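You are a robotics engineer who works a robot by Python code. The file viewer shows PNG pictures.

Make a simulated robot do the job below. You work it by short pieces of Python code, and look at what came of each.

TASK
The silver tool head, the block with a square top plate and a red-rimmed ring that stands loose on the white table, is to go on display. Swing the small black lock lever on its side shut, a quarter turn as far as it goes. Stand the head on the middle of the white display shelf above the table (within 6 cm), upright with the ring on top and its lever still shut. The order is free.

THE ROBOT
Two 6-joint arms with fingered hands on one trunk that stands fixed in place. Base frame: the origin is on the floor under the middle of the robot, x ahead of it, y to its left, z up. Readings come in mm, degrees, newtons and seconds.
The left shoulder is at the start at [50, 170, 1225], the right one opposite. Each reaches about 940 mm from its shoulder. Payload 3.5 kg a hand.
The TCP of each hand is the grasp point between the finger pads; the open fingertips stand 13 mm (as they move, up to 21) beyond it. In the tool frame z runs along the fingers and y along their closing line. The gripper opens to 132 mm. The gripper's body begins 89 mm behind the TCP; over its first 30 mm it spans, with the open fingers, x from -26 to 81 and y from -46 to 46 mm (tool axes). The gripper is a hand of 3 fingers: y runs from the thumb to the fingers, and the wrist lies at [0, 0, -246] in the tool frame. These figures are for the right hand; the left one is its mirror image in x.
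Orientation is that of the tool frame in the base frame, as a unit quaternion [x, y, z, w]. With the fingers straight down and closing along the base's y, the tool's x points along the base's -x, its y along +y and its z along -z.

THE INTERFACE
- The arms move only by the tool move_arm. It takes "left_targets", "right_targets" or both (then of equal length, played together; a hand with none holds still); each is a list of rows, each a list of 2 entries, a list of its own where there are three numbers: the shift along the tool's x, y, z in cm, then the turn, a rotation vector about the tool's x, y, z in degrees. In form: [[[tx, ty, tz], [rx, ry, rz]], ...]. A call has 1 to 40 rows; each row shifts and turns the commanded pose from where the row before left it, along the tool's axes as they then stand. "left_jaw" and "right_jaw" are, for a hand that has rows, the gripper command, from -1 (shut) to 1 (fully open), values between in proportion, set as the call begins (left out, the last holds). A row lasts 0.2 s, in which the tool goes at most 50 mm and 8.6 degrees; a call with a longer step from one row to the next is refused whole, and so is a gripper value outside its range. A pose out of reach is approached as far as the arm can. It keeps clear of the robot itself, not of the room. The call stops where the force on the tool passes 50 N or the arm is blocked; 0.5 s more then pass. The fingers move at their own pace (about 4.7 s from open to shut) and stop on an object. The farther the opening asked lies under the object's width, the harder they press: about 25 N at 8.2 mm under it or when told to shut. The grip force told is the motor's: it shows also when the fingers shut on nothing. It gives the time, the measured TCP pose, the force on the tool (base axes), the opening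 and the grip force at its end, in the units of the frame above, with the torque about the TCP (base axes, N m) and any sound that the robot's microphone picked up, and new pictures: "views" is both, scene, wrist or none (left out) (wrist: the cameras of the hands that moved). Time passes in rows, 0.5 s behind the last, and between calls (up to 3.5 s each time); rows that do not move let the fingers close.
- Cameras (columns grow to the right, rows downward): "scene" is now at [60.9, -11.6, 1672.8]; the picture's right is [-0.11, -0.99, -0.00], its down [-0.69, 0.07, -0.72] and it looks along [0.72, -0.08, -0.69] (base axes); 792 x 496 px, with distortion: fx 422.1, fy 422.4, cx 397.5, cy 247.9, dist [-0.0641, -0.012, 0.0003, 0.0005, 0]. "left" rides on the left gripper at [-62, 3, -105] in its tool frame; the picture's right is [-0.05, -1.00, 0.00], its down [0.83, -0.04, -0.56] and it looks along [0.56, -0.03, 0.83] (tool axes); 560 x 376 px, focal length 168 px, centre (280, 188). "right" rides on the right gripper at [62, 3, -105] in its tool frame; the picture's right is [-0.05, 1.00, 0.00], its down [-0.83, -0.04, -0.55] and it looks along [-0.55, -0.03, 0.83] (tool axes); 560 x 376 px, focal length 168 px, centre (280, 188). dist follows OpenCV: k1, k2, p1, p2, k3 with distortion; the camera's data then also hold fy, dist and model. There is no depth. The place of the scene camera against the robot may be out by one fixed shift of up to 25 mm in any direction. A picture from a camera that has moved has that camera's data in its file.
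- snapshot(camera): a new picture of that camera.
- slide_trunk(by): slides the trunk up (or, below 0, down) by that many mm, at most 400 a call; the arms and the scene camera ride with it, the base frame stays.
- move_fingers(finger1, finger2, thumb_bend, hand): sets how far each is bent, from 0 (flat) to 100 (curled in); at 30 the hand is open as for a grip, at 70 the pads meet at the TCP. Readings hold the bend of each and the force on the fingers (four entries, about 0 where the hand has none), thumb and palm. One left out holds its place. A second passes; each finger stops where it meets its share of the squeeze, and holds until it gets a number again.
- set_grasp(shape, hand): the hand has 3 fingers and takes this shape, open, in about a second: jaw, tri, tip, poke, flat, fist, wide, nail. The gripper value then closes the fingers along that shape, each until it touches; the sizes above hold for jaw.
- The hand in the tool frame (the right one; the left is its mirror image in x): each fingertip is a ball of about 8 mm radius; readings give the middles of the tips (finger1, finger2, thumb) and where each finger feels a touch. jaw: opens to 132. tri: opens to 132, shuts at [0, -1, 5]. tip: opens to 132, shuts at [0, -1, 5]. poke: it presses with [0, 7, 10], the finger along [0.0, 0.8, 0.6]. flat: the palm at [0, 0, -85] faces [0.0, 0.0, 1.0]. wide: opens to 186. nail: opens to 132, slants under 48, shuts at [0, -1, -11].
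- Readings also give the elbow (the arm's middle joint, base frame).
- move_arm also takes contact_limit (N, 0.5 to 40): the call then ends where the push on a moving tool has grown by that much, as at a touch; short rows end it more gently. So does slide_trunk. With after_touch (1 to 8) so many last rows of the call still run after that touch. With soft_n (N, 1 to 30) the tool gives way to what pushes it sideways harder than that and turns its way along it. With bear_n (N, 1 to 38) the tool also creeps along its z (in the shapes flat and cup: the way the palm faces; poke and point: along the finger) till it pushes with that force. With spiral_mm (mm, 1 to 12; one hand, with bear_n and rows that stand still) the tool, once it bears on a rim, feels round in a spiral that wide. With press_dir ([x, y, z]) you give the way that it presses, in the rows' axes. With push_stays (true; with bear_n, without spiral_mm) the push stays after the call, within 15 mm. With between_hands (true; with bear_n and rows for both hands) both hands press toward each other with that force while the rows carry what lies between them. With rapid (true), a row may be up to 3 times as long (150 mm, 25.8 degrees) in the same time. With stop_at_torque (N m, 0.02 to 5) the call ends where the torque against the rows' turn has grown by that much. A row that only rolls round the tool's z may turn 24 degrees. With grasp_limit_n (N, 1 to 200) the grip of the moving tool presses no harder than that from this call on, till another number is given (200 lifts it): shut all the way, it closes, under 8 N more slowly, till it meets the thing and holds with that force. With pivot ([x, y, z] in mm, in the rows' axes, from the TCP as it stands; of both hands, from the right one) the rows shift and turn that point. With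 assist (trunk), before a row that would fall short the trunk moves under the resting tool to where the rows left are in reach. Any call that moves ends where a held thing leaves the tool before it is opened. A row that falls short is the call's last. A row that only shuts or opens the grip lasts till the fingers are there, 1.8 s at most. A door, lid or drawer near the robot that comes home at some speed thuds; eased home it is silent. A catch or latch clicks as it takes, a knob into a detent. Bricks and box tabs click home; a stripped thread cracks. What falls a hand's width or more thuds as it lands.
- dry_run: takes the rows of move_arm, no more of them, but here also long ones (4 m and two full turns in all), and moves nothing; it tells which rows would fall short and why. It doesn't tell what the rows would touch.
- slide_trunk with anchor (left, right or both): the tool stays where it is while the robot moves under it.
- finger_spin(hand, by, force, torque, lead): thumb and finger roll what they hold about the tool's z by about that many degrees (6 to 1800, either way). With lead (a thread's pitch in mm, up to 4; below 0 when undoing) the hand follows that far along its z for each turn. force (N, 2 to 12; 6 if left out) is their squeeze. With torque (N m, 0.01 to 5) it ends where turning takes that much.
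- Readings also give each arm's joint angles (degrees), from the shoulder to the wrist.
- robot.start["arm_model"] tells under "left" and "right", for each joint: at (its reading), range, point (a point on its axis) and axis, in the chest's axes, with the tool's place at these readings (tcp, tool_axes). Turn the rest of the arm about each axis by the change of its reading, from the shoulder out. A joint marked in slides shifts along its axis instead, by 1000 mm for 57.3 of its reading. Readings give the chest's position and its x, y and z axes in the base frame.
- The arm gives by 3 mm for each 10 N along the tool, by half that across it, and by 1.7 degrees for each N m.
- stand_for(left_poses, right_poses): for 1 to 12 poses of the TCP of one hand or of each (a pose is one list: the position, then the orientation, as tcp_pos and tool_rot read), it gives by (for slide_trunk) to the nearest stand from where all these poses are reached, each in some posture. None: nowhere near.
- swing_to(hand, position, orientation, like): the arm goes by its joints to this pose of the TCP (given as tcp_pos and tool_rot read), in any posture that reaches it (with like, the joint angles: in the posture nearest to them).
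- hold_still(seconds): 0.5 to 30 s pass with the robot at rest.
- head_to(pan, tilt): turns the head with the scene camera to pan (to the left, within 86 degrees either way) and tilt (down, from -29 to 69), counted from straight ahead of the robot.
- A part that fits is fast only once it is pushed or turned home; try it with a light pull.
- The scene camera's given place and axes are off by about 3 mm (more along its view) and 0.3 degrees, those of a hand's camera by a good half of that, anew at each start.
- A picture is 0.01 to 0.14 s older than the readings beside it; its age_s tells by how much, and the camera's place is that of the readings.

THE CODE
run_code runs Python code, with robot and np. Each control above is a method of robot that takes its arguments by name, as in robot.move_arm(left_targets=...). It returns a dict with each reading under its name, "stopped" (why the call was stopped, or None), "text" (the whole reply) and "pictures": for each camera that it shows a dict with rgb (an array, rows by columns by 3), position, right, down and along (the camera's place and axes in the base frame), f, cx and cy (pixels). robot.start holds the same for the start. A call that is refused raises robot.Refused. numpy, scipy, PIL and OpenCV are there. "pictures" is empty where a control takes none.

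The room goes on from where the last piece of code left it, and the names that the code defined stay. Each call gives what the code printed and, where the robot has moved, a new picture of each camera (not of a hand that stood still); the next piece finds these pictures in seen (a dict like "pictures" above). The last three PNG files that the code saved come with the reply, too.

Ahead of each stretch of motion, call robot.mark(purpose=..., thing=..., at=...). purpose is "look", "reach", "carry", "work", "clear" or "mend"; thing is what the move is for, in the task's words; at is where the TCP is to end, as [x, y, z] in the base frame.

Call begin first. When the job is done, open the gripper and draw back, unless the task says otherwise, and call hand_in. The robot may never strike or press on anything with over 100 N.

Request:
begin()

```text
The code runs in /workdir/runs/start0.
clock: 0.0
left_tcp_pos: [562.6, 169.4, 1217.2]
left_tool_rot: [-0.001, 1.0, 0.0, 0.0]
left_wrist_force: [-0.1, 0.4, -0.6]
left_ft_torque: [0.01, -0.03, 0.01]
left_grip_width: 132.4
left_finger_force: 0.0
left_shape: jaw
left_bend: [30.0, 30.0, 30.0]
left_finger forces: [0.0, 0.1, 0.0, 0.0, 0.0, 0.0]
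left_fingertips: [[-12.0, 74.5, 5.6], [12.1, 73.8, 5.0], [0.1, -75.5, 4.0]]
left_joint angles: [0.0, 115.1, 0.0, 8.3, 0.0, -115.1, 90.0]
left_elbow: [470.2, 168.6, 1423.4]
right_tcp_pos: [293.5, -653.0, 1216.8]
right_tool_rot: [0.001, 1.0, 0.0, 0.0]
right_wrist_force: [-0.2, -1.5, -0.3]
right_ft_torque: [0.02, 0.03, -0.03]
right_grip_width: 131.8
right_finger_force: 0.0
right_shape: jaw
right_bend: [30.0, 30.0, 30.0]
right_finger forces: [0.0, 0.0, 0.1, 0.0, 0.0, 0.0]
right_fingertips: [[11.7, 74.1, 4.9], [-11.9, 73.6, 5.6], [-0.4, -74.9, 3.9]]
right_joint angles: [63.4, 113.9, 0.0, 9.8, 0.0, -113.9, -153.4]
right_elbow: [251.4, -569.4, 1420.6]
trunk travel left (down, up): [-710.0, 0.0]
chest position: [0.2, -0.8, 1225.2]
chest axes: [[1.0, 0.0, -0.0006], [0.0, 1.0, 0.0006], [0.0006, -0.0006, 1.0]]
head pan, tilt: [-6.0, 43.7]
at 0 s; pictures: scene, right, left
```

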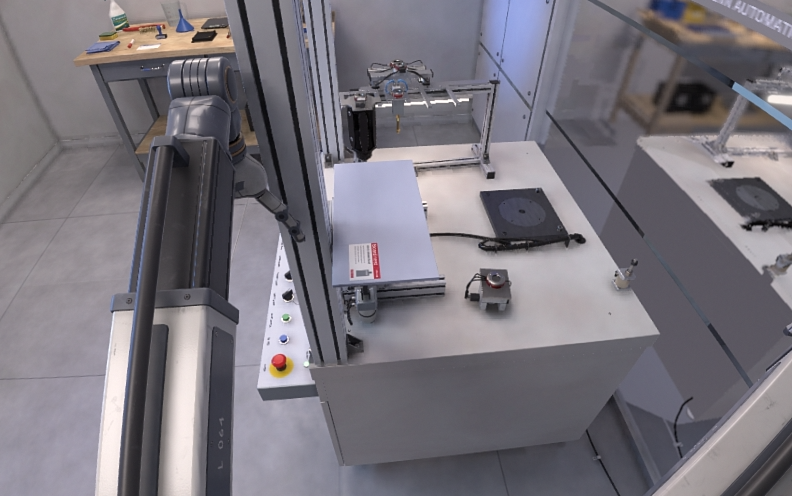

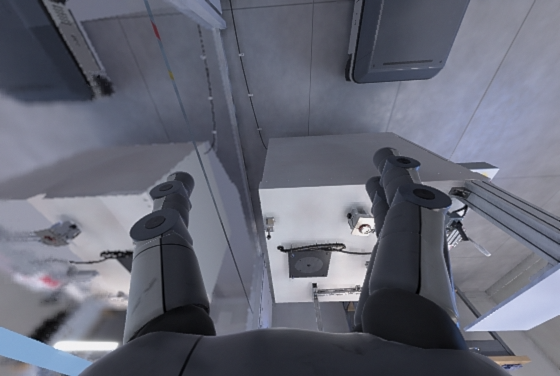

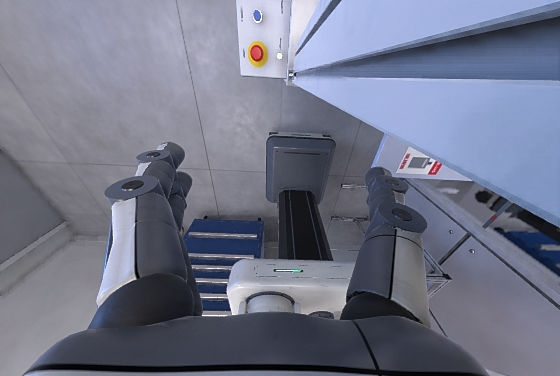

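```python
import json
from PIL import Image
s=robot.start
print(s.keys())
for k,v in s.items():
    if k not in('pictures','text'): print(k,v)
for c,p in s['pictures'].items():
    print(c,{k:v for k,v in p.items() if k!='rgb'})
def crop(rgb,box,sc,name):
    im=Image.fromarray(np.asarray(rgb).astype(np.uint8)).crop(box)
    im=im.resize((im.width*sc,im.height*sc),Image.BICUBIC); im.save(name)
crop(s['pictures']['scene']['rgb'],(440,245,540,330),10,'a.png')
crop(s['pictures']['scene']['rgb'],(300,130,680,380),3,'b.png')
crop(s['pictures']['right']['rgb'],(320,190,400,260),10,'c.png')
```

```text
dict_keys(['stopped', 'text', 'clock', 'left_tcp_pos', 'left_tool_rot', 'left_wrist_force', 'left_ft_torque', 'left_grip_width', 'left_finger_force', 'left_shape', 'left_bend', 'left_finger forces', 'left_fingertips', 'left_joint angles', 'left_elbow', 'right_tcp_pos', 'right_tool_rot', 'right_wrist_force', 'right_ft_torque', 'right_grip_width', 'right_finger_force', 'right_shape', 'right_bend', 'right_finger forces', 'right_fingertips', 'right_joint angles', 'right_elbow', 'trunk travel left (down, up)', 'chest position', 'chest axes', 'head pan, tilt', 'pictures', 'arm_model'])
stopped None
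clock 0.0
left_tcp_pos [562.6, 169.4, 1217.2]
left_tool_rot [-0.001, 1.0, 0.0, 0.0]
left_wrist_force [-0.1, 0.4, -0.6]
left_ft_torque [0.01, -0.03, 0.01]
left_grip_width 132.4
left_finger_force 0.0
left_shape jaw
left_bend [30.0, 30.0, 30.0]
left_finger forces [0.0, 0.1, 0.0, 0.0, 0.0, 0.0]
left_fingertips [[-12.0, 74.5, 5.6], [12.1, 73.8, 5.0], [0.1, -75.5, 4.0]]
left_joint angles [0.0, 115.1, 0.0, 8.3, 0.0, -115.1, 90.0]
left_elbow [470.2, 168.6, 1423.4]
right_tcp_pos [293.5, -653.0, 1216.8]
right_tool_rot [0.001, 1.0, 0.0, 0.0]
right_wrist_force [-0.2, -1.5, -0.3]
right_ft_torque [0.02, 0.03, -0.03]
right_grip_width 131.8
right_finger_force 0.0
right_shape jaw
right_bend [30.0, 30.0, 30.0]
right_finger forces [0.0, 0.0, 0.1, 0.0, 0.0, 0.0]
right_fingertips [[11.7, 74.1, 4.9], [-11.9, 73.6, 5.6], [-0.4, -74.9, 3.9]]
right_joint angles [63.4, 113.9, 0.0, 9.8, 0.0, -113.9, -153.4]
right_elbow [251.4, -569.4, 1420.6]
trunk travel left (down, up) [-710.0, 0.0]
chest position [0.2, -0.8, 1225.2]
chest axes [[1.0, 0.0, -0.0006], [0.0, 1.0, 0.0006], [0.0006, -0.0006, 1.0]]
head pan, tilt [-6.0, 43.7]
arm_model {'left': {'at': [0.0, 115.11, 0.0, 8.3, 0.0, -115.11, 90.0], 'range': [[-107.0, 107.0], [38.0, 138.0], [0.0, 0.0], [0.0, 16.0], [-164.0, 164.0], [-115.0, 115.0], [-172.0, 172.0]], 'point': [[49.3, 170.7, -129.3], [49.2, 170.7, 0.7], [320.8, 170.8, 128.1], [470.0, 170.8, 198.2], [470.0, 170.8, 198.2], [560.6, 170.9, 240.7], [560.6, 170.8, 175.7]], 'axis': [[-0.0006, 0.0006, 1.0], [0.0, -1.0, 0.0006], [0.0, 0.0, 0.0], [0.9053, 0.0002, 0.4249], [-0.9053, -0.0002, -0.4249], [0.0, -1.0, 0.0005], [-0.0006, 0.0005, 1.0]], 'slides': [False, False, False, True, False, False, False], 'tcp': [560.7, 170.7, -5.7], 'tool_axes': [[-1.0, 0.0, -0.0006], [0.0, 1.0, -0.0005], [0.0006, -0.0005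, -1.0]]}, 'right': {'at': [63.37, 113.95, 0.0, 9.75, 0.0, -113.95, -153.36], 'range': [[-107.0, 107.0], [38.0, 138.0], [0.0, 0.0], [0.0, 16.0], [-164.0, 164.0], [-115.0, 115.0], [-172.0, 172.0]], 'point': [[49.3, -169.3, -129.1], [49.2, -169.3, 0.9], [172.0, -414.3, 122.9], [249.9, -569.6, 200.2], [249.9, -569.6, 200.2], [290.9, -651.3, 240.9], [290.9, -651.3, 175.9]], 'axis': [[0.0006, -0.0006, -1.0], [-0.8939, -0.4483, -0.0003], [0.0, 0.0, 0.0], [0.4094, -0.8167, 0.4066], [0.4094, -0.8167, 0.4066], [-0.8939, -0.4483, -0.0003], [0.0006, -0.0006, -1.0]], 'slides': [False, False, False, True, False, False, False], 'tcp': [291.0, -651.4, -5.5], 'tool_axes': [[-1.0, 0.0001, -0.0006], [0.0001, 1.0, -0.0006], [0.0006, -0.0006, -1.0]]}}
scene {'position': array([  60.9,  -11.6, 1672.8]), 'right': array([-1.051e-01, -9.945e-01, -5.000e-04]), 'down': array([-0.6875,  0.0731, -0.7225]), 'along': array([ 0.7185, -0.0756, -0.6914]), 'f': 422.1, 'cx': 397.5, 'cy': 247.9, 'fy': 422.4, 'dist': array([-0.0641, -0.012 ,  0.0003,  0.0005,  0.    ]), 'model': 'radial', 'age_s': 0.054}
right {'position': array([ 230.5, -650. , 1321.4]), 'right': array([5.160e-02, 9.986e-01, 8.000e-04]), 'down': array([ 0.8301, -0.0433,  0.556 ]), 'along': array([ 0.5552, -0.0281, -0.8312]), 'f': 167.6, 'cx': 280.0, 'cy': 188.0, 'age_s': 0.05}
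left {'position': array([ 625.4,  172.1, 1322.6]), 'right': array([ 0.0518, -0.9986, -0.0016]), 'down': array([-0.8301, -0.0439,  0.5558]), 'along': array([-0.5552, -0.0275, -0.8313]), 'f': 167.6, 'cx': 280.0, 'cy': 188.0, 'age_s': 0.04}
at 0 s; pictures: a.png, b.png, c.png
```

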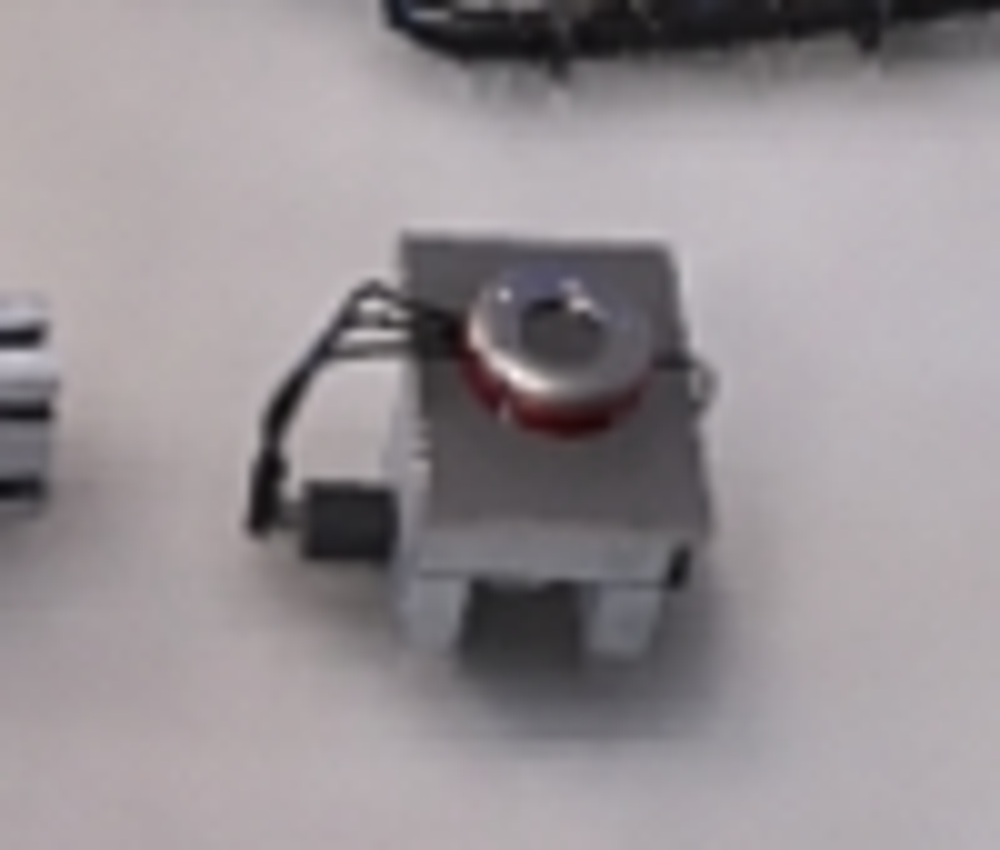

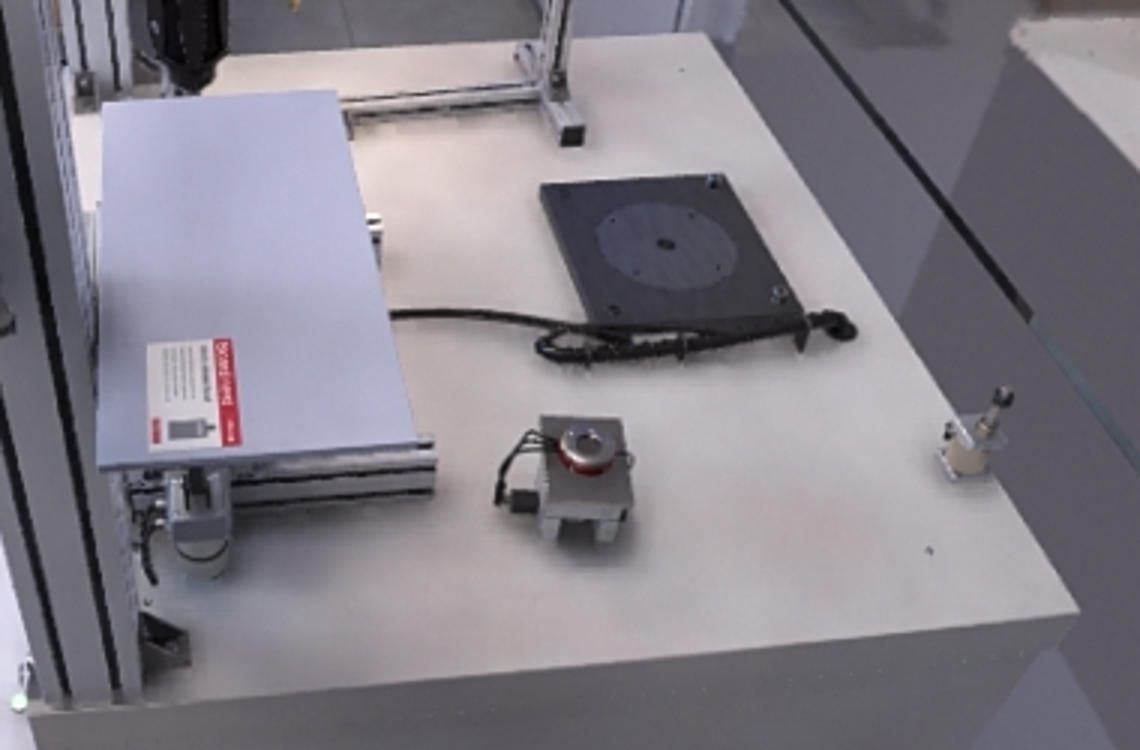

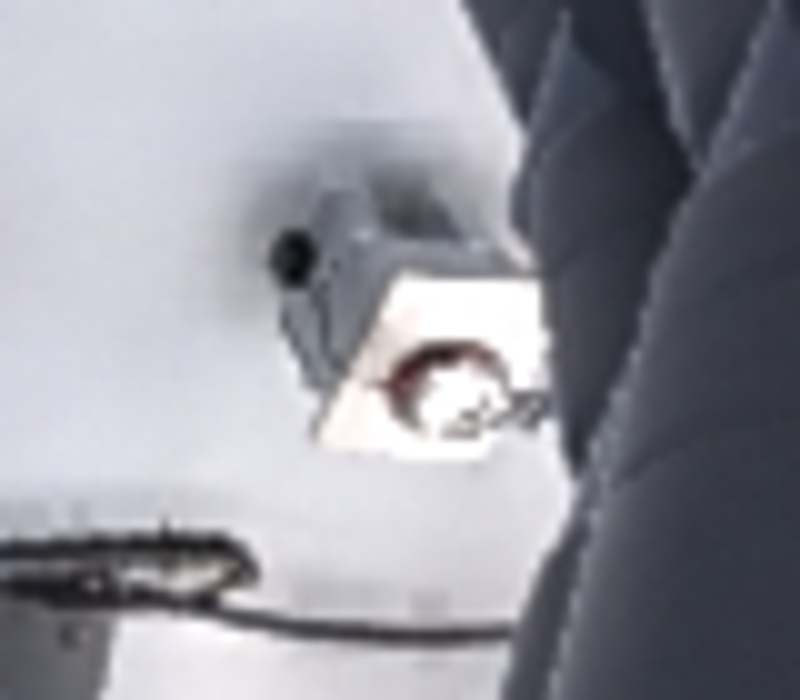

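```python
import cv2
from scipy.spatial.transform import Rotation as R
def ray(p,u,v):
    fy=p.get('fy',p['f'])
    if 'dist' in p:
        K=np.array([[p['f'],0,p['cx']],[0,fy,p['cy']],[0,0,1]])
        x,y=cv2.undistortPoints(np.array([[[u,v]]],float),K,np.array(p['dist'],float))[0,0]
    else:
        x,y=(u-p['cx'])/p['f'],(v-p['cy'])/fy
    d=np.array(p['right'])*x+np.array(p['down'])*y+np.array(p['along'])
    return np.array(p['position'],float),d/np.linalg.norm(d)
def proj(p,X):
    X=np.atleast_2d(np.array(X,float))-p['position']
    c=np.stack([X@p['right'],X@p['down'],X@p['along']],1)
    fy=p.get('fy',p['f'])
    K=np.array([[p['f'],0,p['cx']],[0,fy,p['cy']],[0,0,1]])
    return cv2.projectPoints(c,np.zeros(3),np.zeros(3),K,np.array(p.get('dist',np.zeros(5)),float))[0][:,0]
def tri(*obs):
    A=np.zeros((3,3));b=np.zeros(3);rs=[]
    for p,u,v in obs:
        o,d=ray(p,u,v);M=np.eye(3)-np.outer(d,d);A+=M;b+=M@o;rs.append((o,M))
    X=np.linalg.solve(A,b)
    return X.round(1),[round(float(np.linalg.norm(M@(X-o))),1) for o,M in rs]
def onz(p,u,v,z):
    o,d=ray(p,u,v);return (o+d*(z-o[2])/d[2]).round(1)
S0=s['pictures']['scene'];R0=s['pictures']['right'];L0=s['pictures']['left']
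def avg(cam,n=8):
    ps=[robot.snapshot(camera=cam)['pictures'][cam] for i in range(n)]
    p=dict(ps[-1]);p['rgb']=np.mean([np.asarray(q['rgb'],float) for q in ps],0);return p
print('ring',tri((S0,496,277.5),(R0,365,230)))
print('plate near right',tri((S0,510.5,298),(R0,360,217.5)))
print('plate far right',tri((S0,507,269.5),(R0,351.5,234.5)))
print('table near right',tri((S0,659.5,334),(R0,259.5,188)))
print('table far right',tri((S0,535,141),(R0,275,303)))
crop(R0['rgb'],(240,110,560,376),4,'a.png')
crop(L0['rgb'],(200,0,560,300),3,'b.png')
crop(S0['rgb'],(220,0,560,260),4,'c.png')
```

```text
ring (array([ 758.3, -339.9,  864.6]), [4.2, 4.2])
plate near right (array([ 702.3, -365. ,  848.7]), [2.6, 2.6])
plate far right (array([ 794.4, -382.2,  853.1]), [3.3, 3.3])
table near right (array([ 594. , -748.9,  777.8]), [3.9, 3.9])
table far right (array([1574.3, -754.4,  782.3]), [1.1, 1.1])
at 0 s; pictures: a.png, b.png, c.png
```

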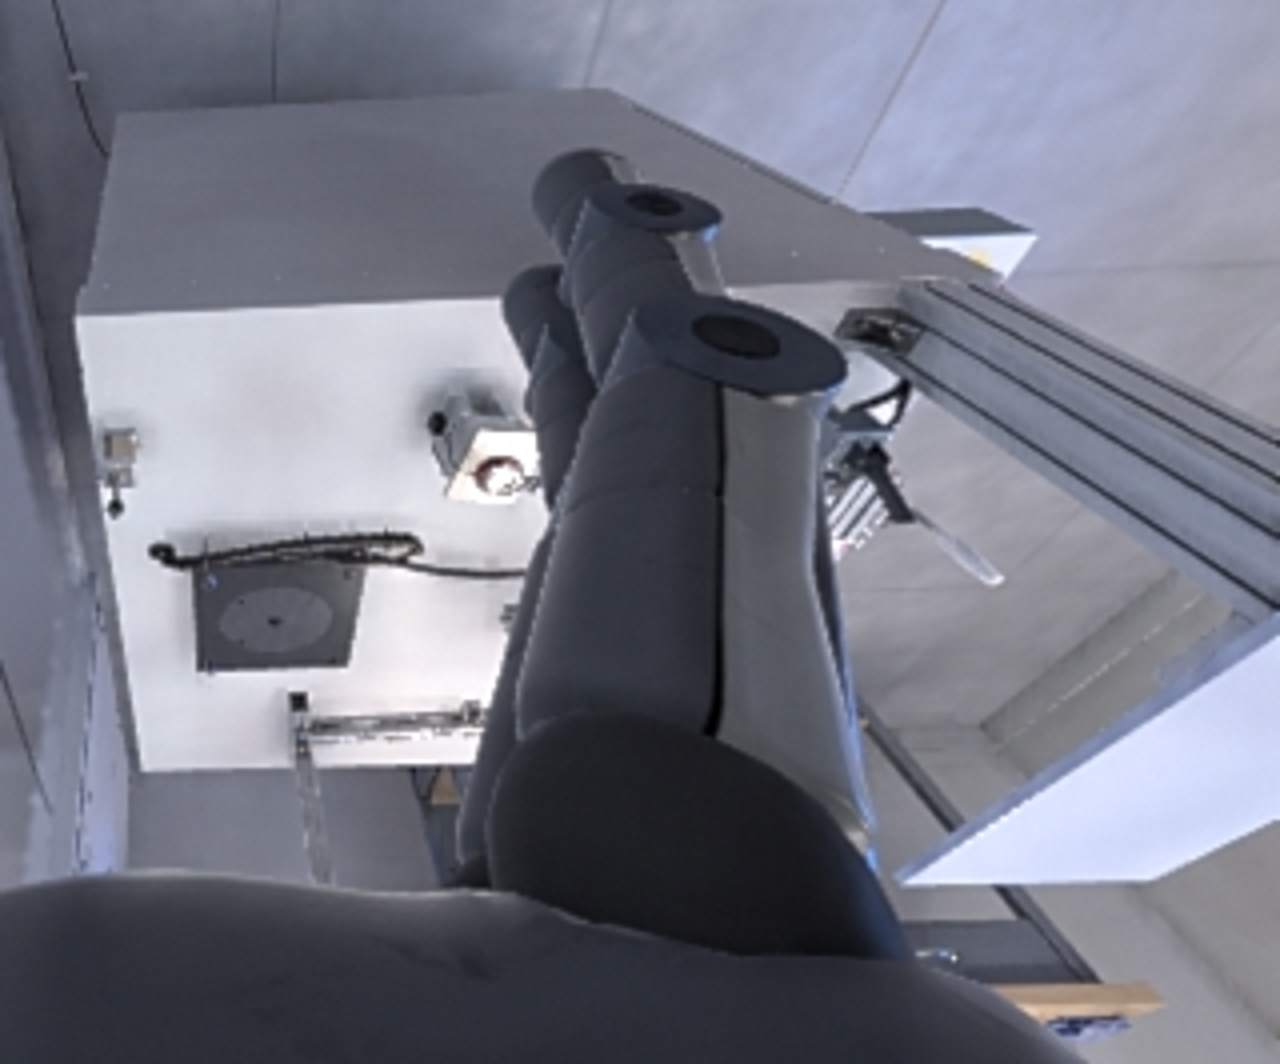

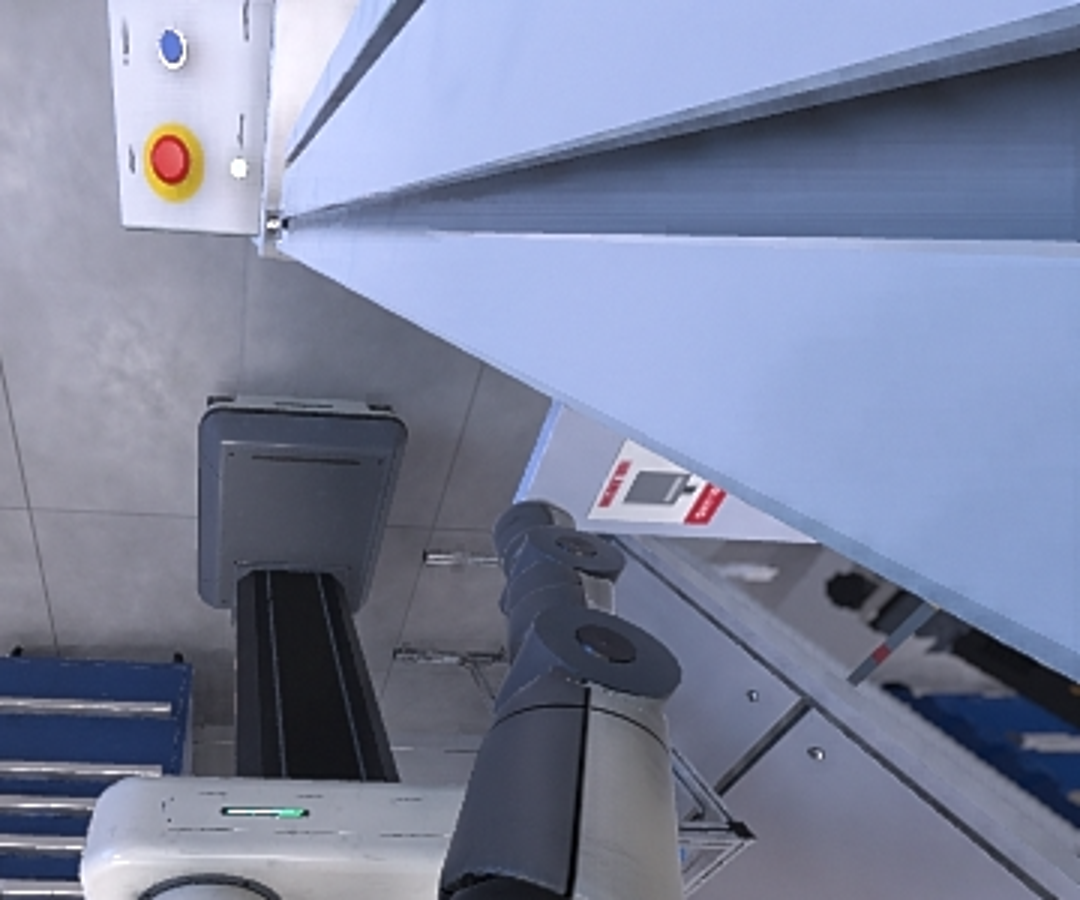

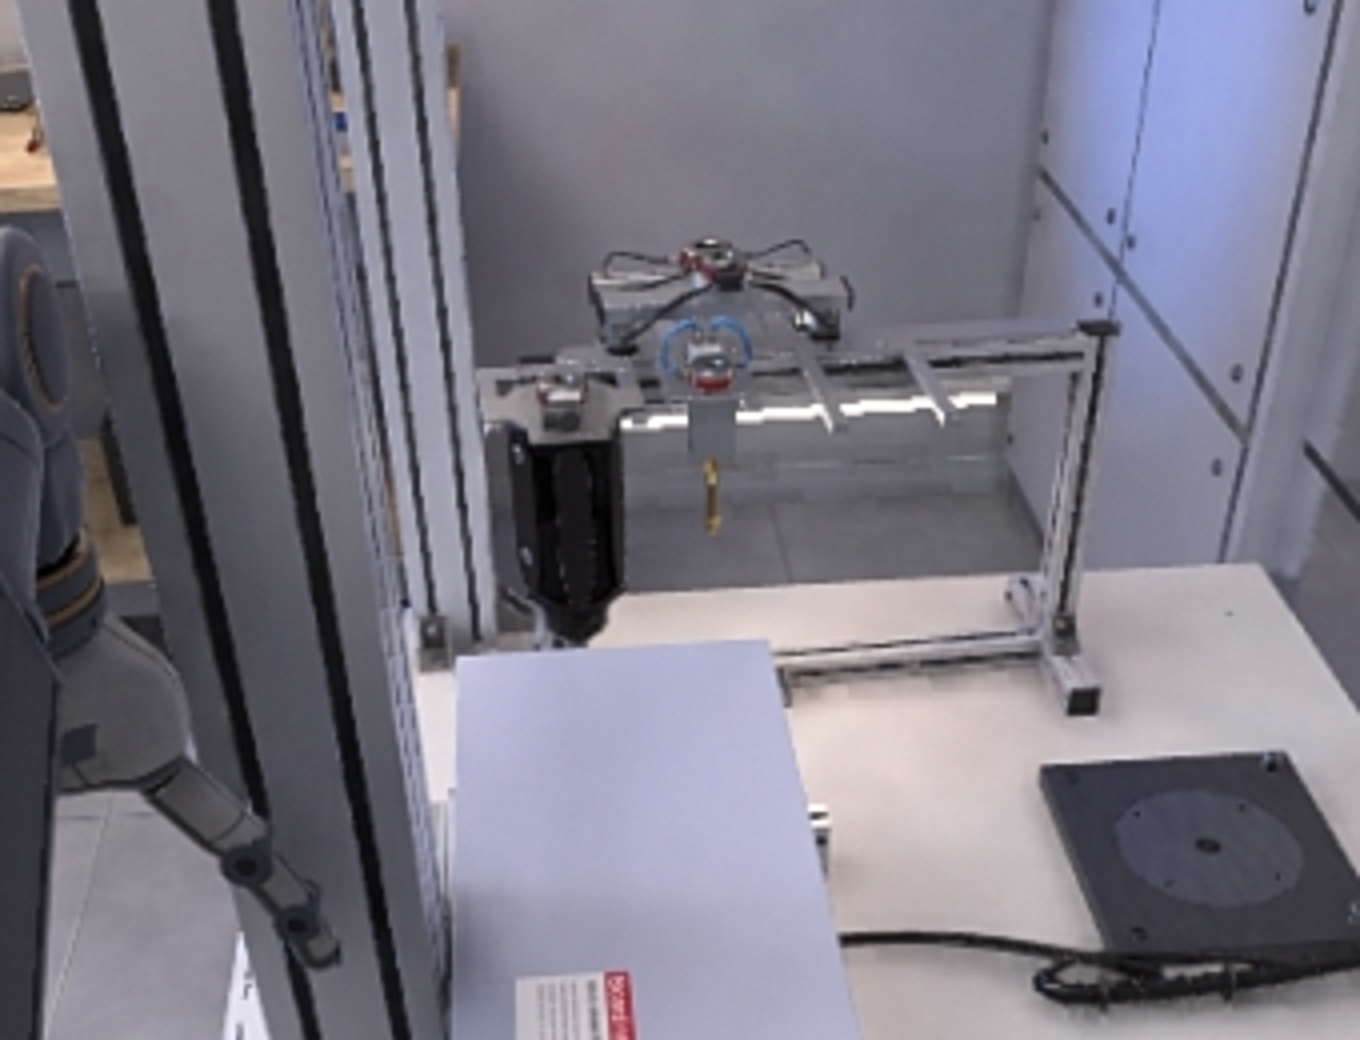

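```python
S1=avg('scene',12);R1=avg('right',12);L1=avg('left',6)
print('far right',tri((S0,412,160),(R0,464.3,330.5)))
print('far left',tri((S0,334.2,164.3),(R0,527,330)))
print('label near-left',tri((S0,349.5,280),(L0,200+589/3,517/3)))
print('label near-right',tri((S0,380.5,278),(L0,200+708/3,525/3)))
print('estop',tri((S0,278.5,361),(L0,200+168/3,158/3)))
def cropL(rgb,box,sc,name,g=1.0):
    a=np.clip(np.asarray(rgb,float)/255,0,1)**g*255
    a=a[box[1]:box[3],box[0]:box[2]].astype(np.float32)
    a=cv2.resize(a,None,fx=sc,fy=sc,interpolation=cv2.INTER_LANCZOS4)
    Image.fromarray(np.clip(a,0,255).astype(np.uint8)).save(name)
cropL(S1['rgb'],(455,255,525,325),14,'a.png',0.8)
cropL(R1['rgb'],(335,195,385,245),18,'b.png')
```

```text
far right (array([ 893.8, -132.2, 1144.5]), [3.3, 3.3])
far left (array([ 893.5,   46.4, 1145.9]), [3.0, 3.0])
label near-left (array([ 537.5,   22.5, 1144.1]), [4.5, 4.5])
label near-right (array([ 536.1,  -29.5, 1143.3]), [5.2, 5.2])
estop (array([678.8, 242.3, 697.6]), [3.6, 3.6])
at 0 s; pictures: a.png, b.png
```

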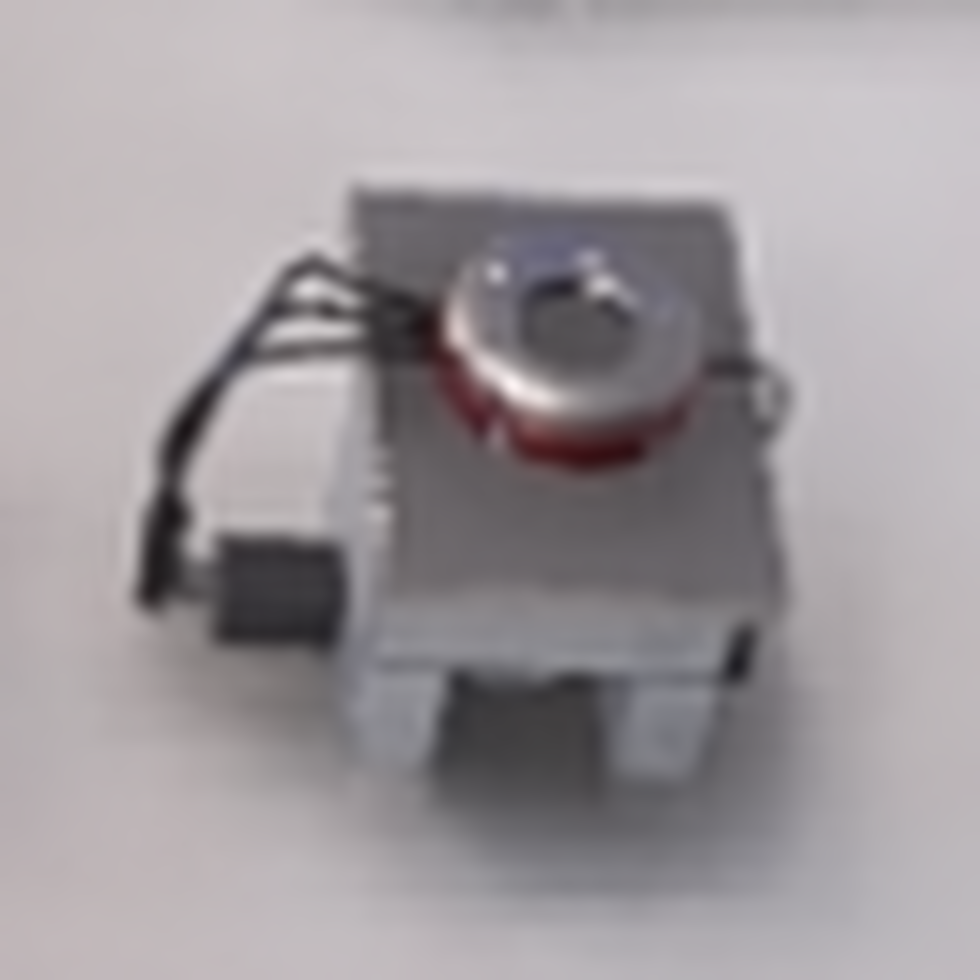

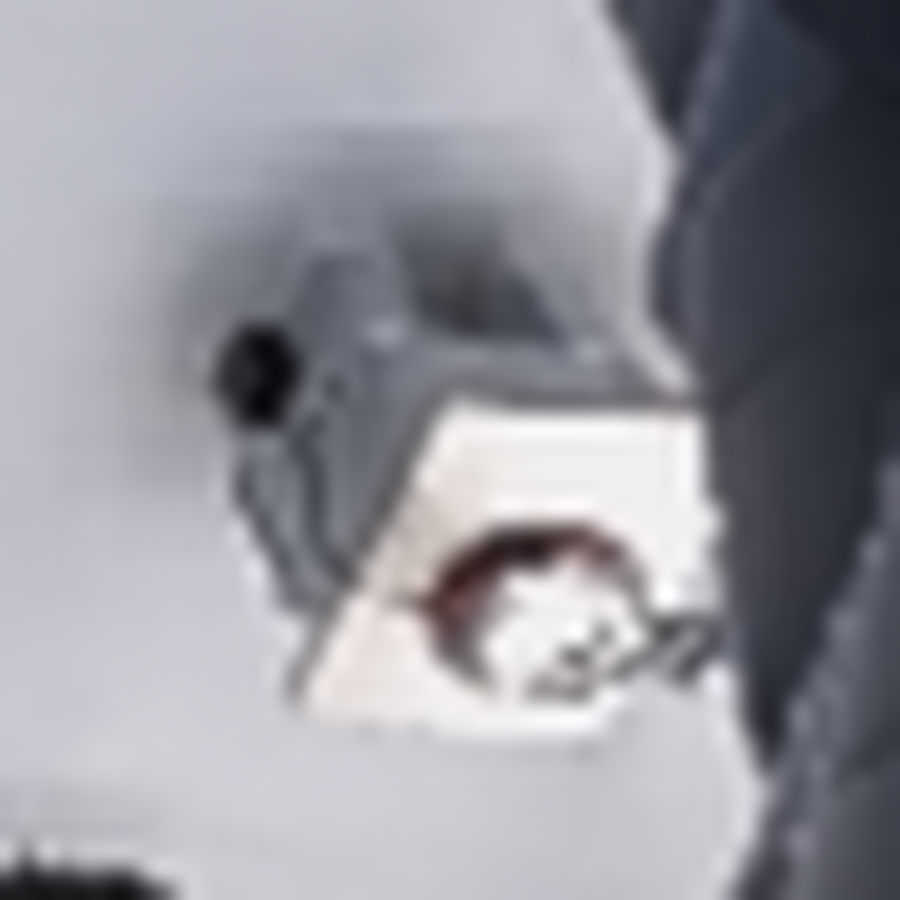

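```python
print('thumb',proj(S0,[562.6,93.9,1213.2]))
sp=lambda x,y:(455+x/14-.5,255+y/14-.5)
rp=lambda x,y:(335+x/18-.5,195+y/18-.5)
print('black right',tri((S0,*sp(735,650)),(R0,*rp(258,375))))
print('NR',tri((S0,*sp(785,600)),(R0,*rp(450,398))))
print('FR',tri((S0,*sp(728,205)),(R0,*rp(297,710))))
print('ring',tri((S0,*sp(572,320)),(R0,*rp(565,640))))
print('foot NR',tri((S0,*sp(690,778)),(R0,*rp(310,245))))
for n,q in dict(NR=(785,600),FR=(728,205),FL=(352,188),NL=(390,590)).items(): print(n,onz(S0,*sp(*q),850))
for n,q in dict(fl=(355,765),fr=(690,778)).items(): print(n,onz(S0,*sp(*q),780))
for n,q in dict(blk0=(215,590),blk1=(345,590),end=(155,590)).items(): print(n,onz(S0,*sp(*q),800))
for n,q in dict(NL=(333,285),NR=(438.5,276.5),FR=(412,160),FL=(334.2,164.3)).items(): print('shelf',n,onz(S0,*q,1145))
for n,q in dict(colNR=(347,364),colNL=(313,366),rail=(445,293),sensor=(622,288),cable=(490,248)).items(): print(n,onz(S0,*q,780))
cropL(S1['rgb'],(270,200,330,260),12,'a.png',0.8)
cropL(S1['rgb'],(320,240,460,370),7,'b.png',0.8)
```

```text
thumb [[298.75510635 244.67654883]]
black right (array([ 743.9, -379.7,  787.9]), [0.3, 0.3])
NR (array([ 703.2, -365.8,  846.2]), [5.0, 5.0])
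FR (array([ 797.7, -382.4,  849.1]), [4.6, 4.6])
ring (array([ 757. , -337.6,  866.5]), [4.4, 4.4])
foot NR (array([ 721. , -366.7,  773.4]), [3.8, 3.8])
NR [ 706.5 -366.3  850. ]
FR [ 802.9 -384.3  850. ]
FL [ 815.1 -313.3  850. ]
NL [ 716.6 -295.8  850. ]
fl [ 731.  -302.6  780. ]
fr [ 720.9 -365.5  780. ]
blk0 [ 760.1 -279.7  800. ]
blk1 [ 757.4 -304.4  800. ]
end [ 761.4 -268.2  800. ]
shelf NL [ 532.2   46.5 1145. ]
shelf NR [ 532.6 -130.9 1145. ]
shelf FR [ 898.9 -133.7 1145. ]
shelf FL [ 900.3   45.9 1145. ]
colNR [603.   52.9 780. ]
colNL [605.6 133.8 780. ]
rail [ 796.3 -220.5  780. ]
sensor [ 758.3 -724.5  780. ]
cable [ 958.3 -391.3  780. ]
at 0 s; pictures: a.png, b.png
```

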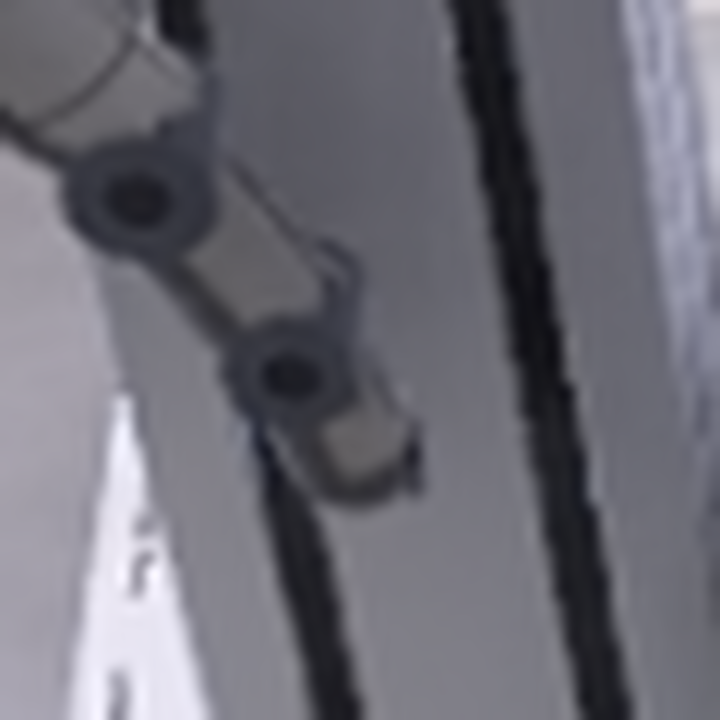

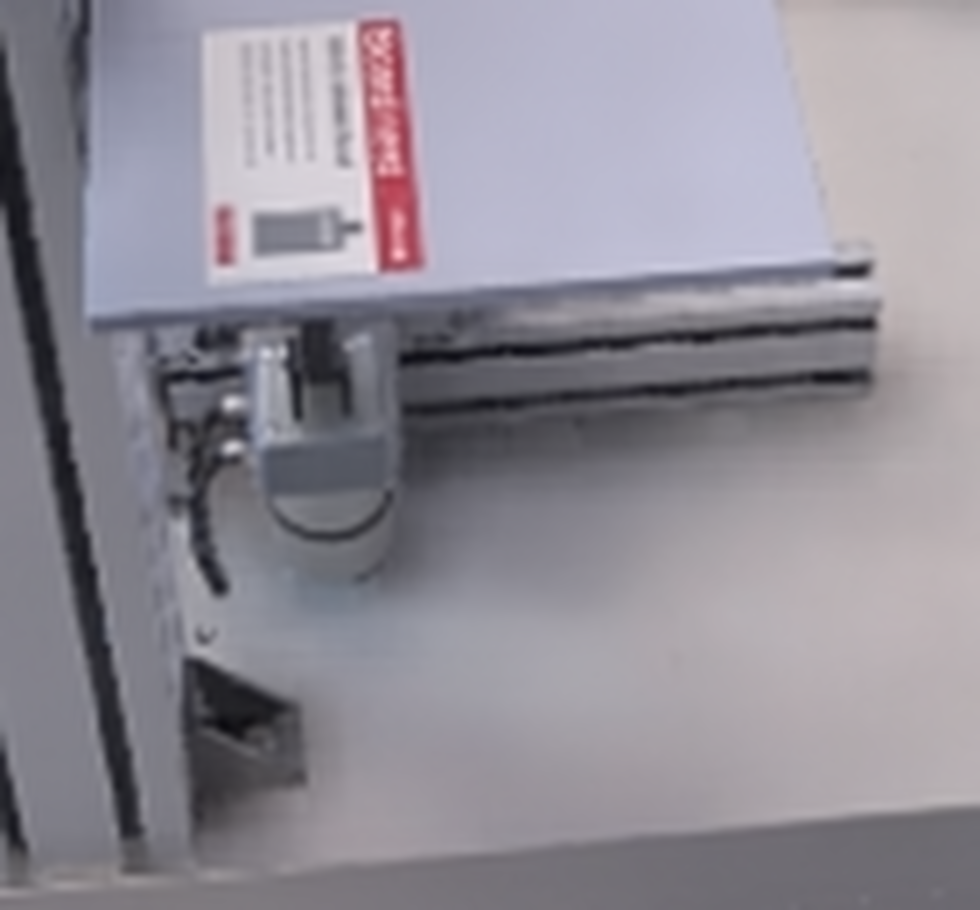

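```python
from scipy.optimize import least_squares
from scipy.spatial.transform import Slerp
pairs=[((411.7,159.8),R0,(463.8,330.2)),((333.8,164),R0,(526.6,329.8)),((349.5,280.2),L0,(200+589/3-.5,517/3-.5)),((380.3,278),L0,(200+708/3-.5,525/3-.5)),((278.5,361),L0,(200+168/3-.5,158/3-.5)),
(sp(785,600),R0,rp(450,398)),(sp(728,205),R0,rp(297,710)),(sp(572,320),R0,rp(565,640)),((659.3,333),R0,(258.8,188.3)),((534.7,140.5),R0,(274.8,302.2))]
def shifted(p,d):
    q=dict(p);q['position']=np.array(p['position'])+d;return q
def res(d):
    S=shifted(S0,d);r=[]
    for a,P,b in pairs:
        o1,d1=ray(S,*a);o2,d2=ray(P,*b);n=np.cross(d1,d2);n/=np.linalg.norm(n);r.append((o1-o2)@n/3)
    r+=list((proj(S,[562.6,93.9,1213.2])[0]-[299.9,237])/1.5)
    r+=list(d/15)
    return r
f=least_squares(res,np.zeros(3));dS=f.x;print(dS,np.round(f.fun,1))
S=shifted(S0,dS)
for a,P,b in pairs: print(tri((S,*a),(P,*b)))
last=dict(s)
def pose(h,r=None):
    r=r or last
    return np.array(r[h+'_tcp_pos'],float),R.from_quat(r[h+'_tool_rot'])
def orient(yaw,tilt,roll=0):
    # fingers tilted 'tilt' from straight down toward azimuth yaw; roll 0: tool x toward robot/under
    return R.from_euler('z',yaw,degrees=True)*R.from_euler('y',-tilt,degrees=True)*R.from_quat([0,1,0,0])*R.from_euler('z',roll,degrees=True)
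def rows_from(poses):
    out=[]
    for (p0,r0),(p1,r1) in zip(poses[:-1],poses[1:]):
        out.append([(r0.inv().apply(p1-p0)/10).tolist(),np.degrees((r0.inv()*r1).as_rotvec()).tolist()])
    return out
def line(a,b,step=35,ang=7):
    n=int(max(1,np.ceil(np.linalg.norm(b[0]-a[0])/step),np.ceil(np.degrees((a[1].inv()*b[1]).magnitude())/ang)))
    sl=Slerp([0,1],R.concatenate([a[1],b[1]]))
    return [(a[0]+(b[0]-a[0])*t,sl(t)) for t in np.linspace(0,1,n+1)]
def bez(pts,r0,r1,n,ease=True):
    from math import comb
    pts=np.array(pts,float);k=len(pts)-1;sl=Slerp([0,1],R.concatenate([r0,r1]))
    ts=np.linspace(0,1,n+1)
    if ease: ts=0.5*ts+0.5*(3*ts**2-2*ts**3)
    return [(sum(comb(k,i)*t**i*(1-t)**(k-i)*pts[i] for i in range(k+1)),sl(min(1,t))) for t in ts]
def show(r,h='right'):
    print('stopped',r['stopped'])
    for k in ['tcp_pos','tool_rot','wrist_force','ft_torque','grip_width','finger_force','finger forces','fingertips','joint angles']: print(' ',k,r.get(h+'_'+k))
    print('  chest',r.get('chest position'))
    for l in r['text'].split('\n'):
        if not l.startswith(('left_','right_','chest','trunk','head','clock')): print('  >',l)
p0,r0=pose('right')
T1=(np.array([680,-455,865.]),orient(30,33))
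path=bez([p0,[520,-520,1120],T1[0]],r0,T1[1],20)
print(robot.dry_run(right_targets=rows_from(path))['text'])
```

```text
[-13.811811     2.70871841   0.47605263] [ 0.1 -0.3 -0.2 -0.6 -0.8 -0.2 -0.1 -0.3 -0.8 -0.6  0.8  1.3 -0.9  0.2
  0. ]
(array([ 893. , -131.4, 1141. ]), [0.1, 0.1])
(array([ 894.5,   49.8, 1141.9]), [0.5, 0.5])
(array([ 533.5,   22.4, 1137.1]), [0.3, 0.3])
(array([ 532.6,  -29.8, 1137.1]), [0.8, 0.8])
(array([681.4, 249. , 672.9]), [1.2, 1.2])
(array([ 697.5, -366.2,  844.7]), [0.2, 0.2])
(array([ 791.5, -382.8,  848.1]), [0.2, 0.2])
(array([ 751.4, -337.9,  864.9]), [0.5, 0.5])
(array([ 589.8, -751.1,  777.1]), [1.2, 1.2])
(array([1573. , -755.9,  777.8]), [1.0, 1.0])
every row is in reach
right fingertips at the last pose, as now bent (base frame): [[634.0, -393.0, 856.0], [652.0, -383.0, 869.0], [717.0, -517.0, 863.0]]
at 0 s; pictures: scene
```

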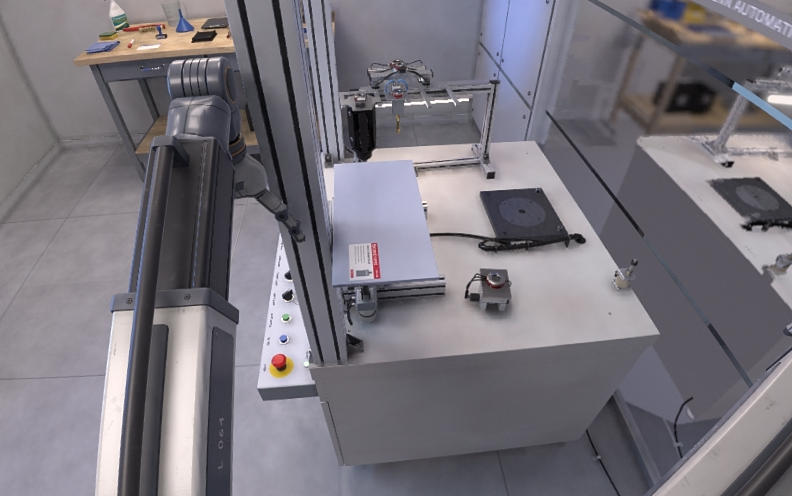

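```python
T1=(np.array([695,-455,855.]),orient(36,33))
path=bez([p0,[520,-520,1120],T1[0]],r0,T1[1],20)
rows=rows_from(path)
d=robot.dry_run(right_targets=rows);print(d['text'])
if 'every row' in d['text']:
    robot.mark(purpose='reach',thing='lock lever of the tool head',at=T1[0].tolist())
    last=robot.move_arm(right_targets=rows);show(last)
    R2=avg('right',8);S2=avg('scene',4)
    cropL(R2['rgb'][::-1,::-1],(130,70,370,270),5,'a.png',0.8)
```

```text
every row is in reach
right fingertips at the last pose, as now bent (base frame): [[644.0, -398.0, 846.0], [660.0, -386.0, 859.0], [739.0, -513.0, 853.0]]
stopped None
  tcp_pos [693.1, -454.2, 855.9]
  tool_rot [-0.295, 0.912, 0.089, 0.271]
  wrist_force [0.5, 0.4, -0.2]
  ft_torque [0.01, -0.01, 0.0]
  grip_width 131.8
  finger_force 0.1
  finger forces [0.0, 0.0, 0.1, 0.0, 0.0, 0.0]
  fingertips [[11.7, 74.1, 4.9], [-11.9, 73.6, 5.6], [-0.4, -74.9, 3.9]]
  joint angles [34.2, 76.0, 0.0, 14.0, 33.8, -67.5, -171.0]
  chest [0.6, -0.6, 1225.2]
  > right joints allow a turn about the tool's z of: [340.0, 0.0]
at 5 s; pictures: scene, right, a.png
```

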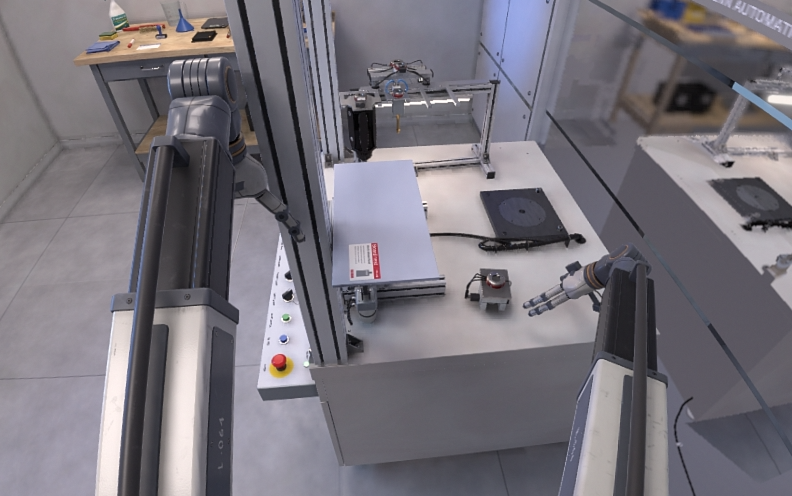

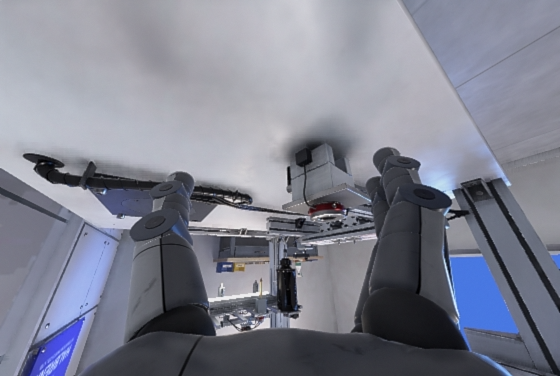

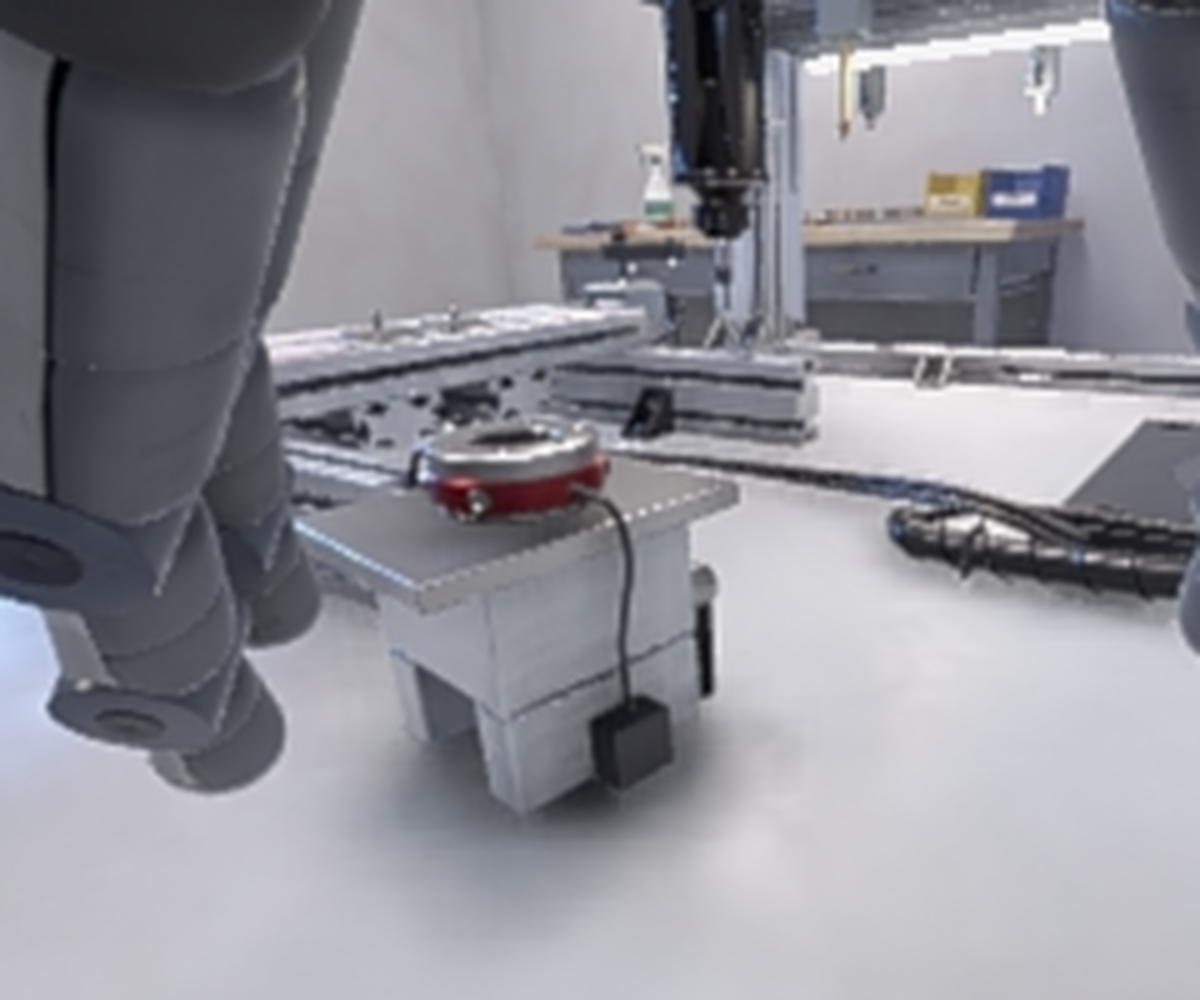

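```python
cropL(R2['rgb'][::-1,::-1],(180,145,290,245),11,'a.png',0.8)
cropL(R2['rgb'][::-1,::-1],(250,170,290,225),20,'b.png',0.7)
print({k:v for k,v in R2.items() if k!='rgb'})
```

```text
{'position': array([ 603.5, -515. ,  909.5]), 'right': array([-0.5512,  0.8339,  0.0292]), 'down': array([0.3448, 0.1958, 0.918 ]), 'along': array([ 0.7597,  0.5161, -0.3955]), 'f': 167.6, 'cx': 280.0, 'cy': 188.0, 'age_s': 0.034}
at 5 s; pictures: a.png, b.png
```

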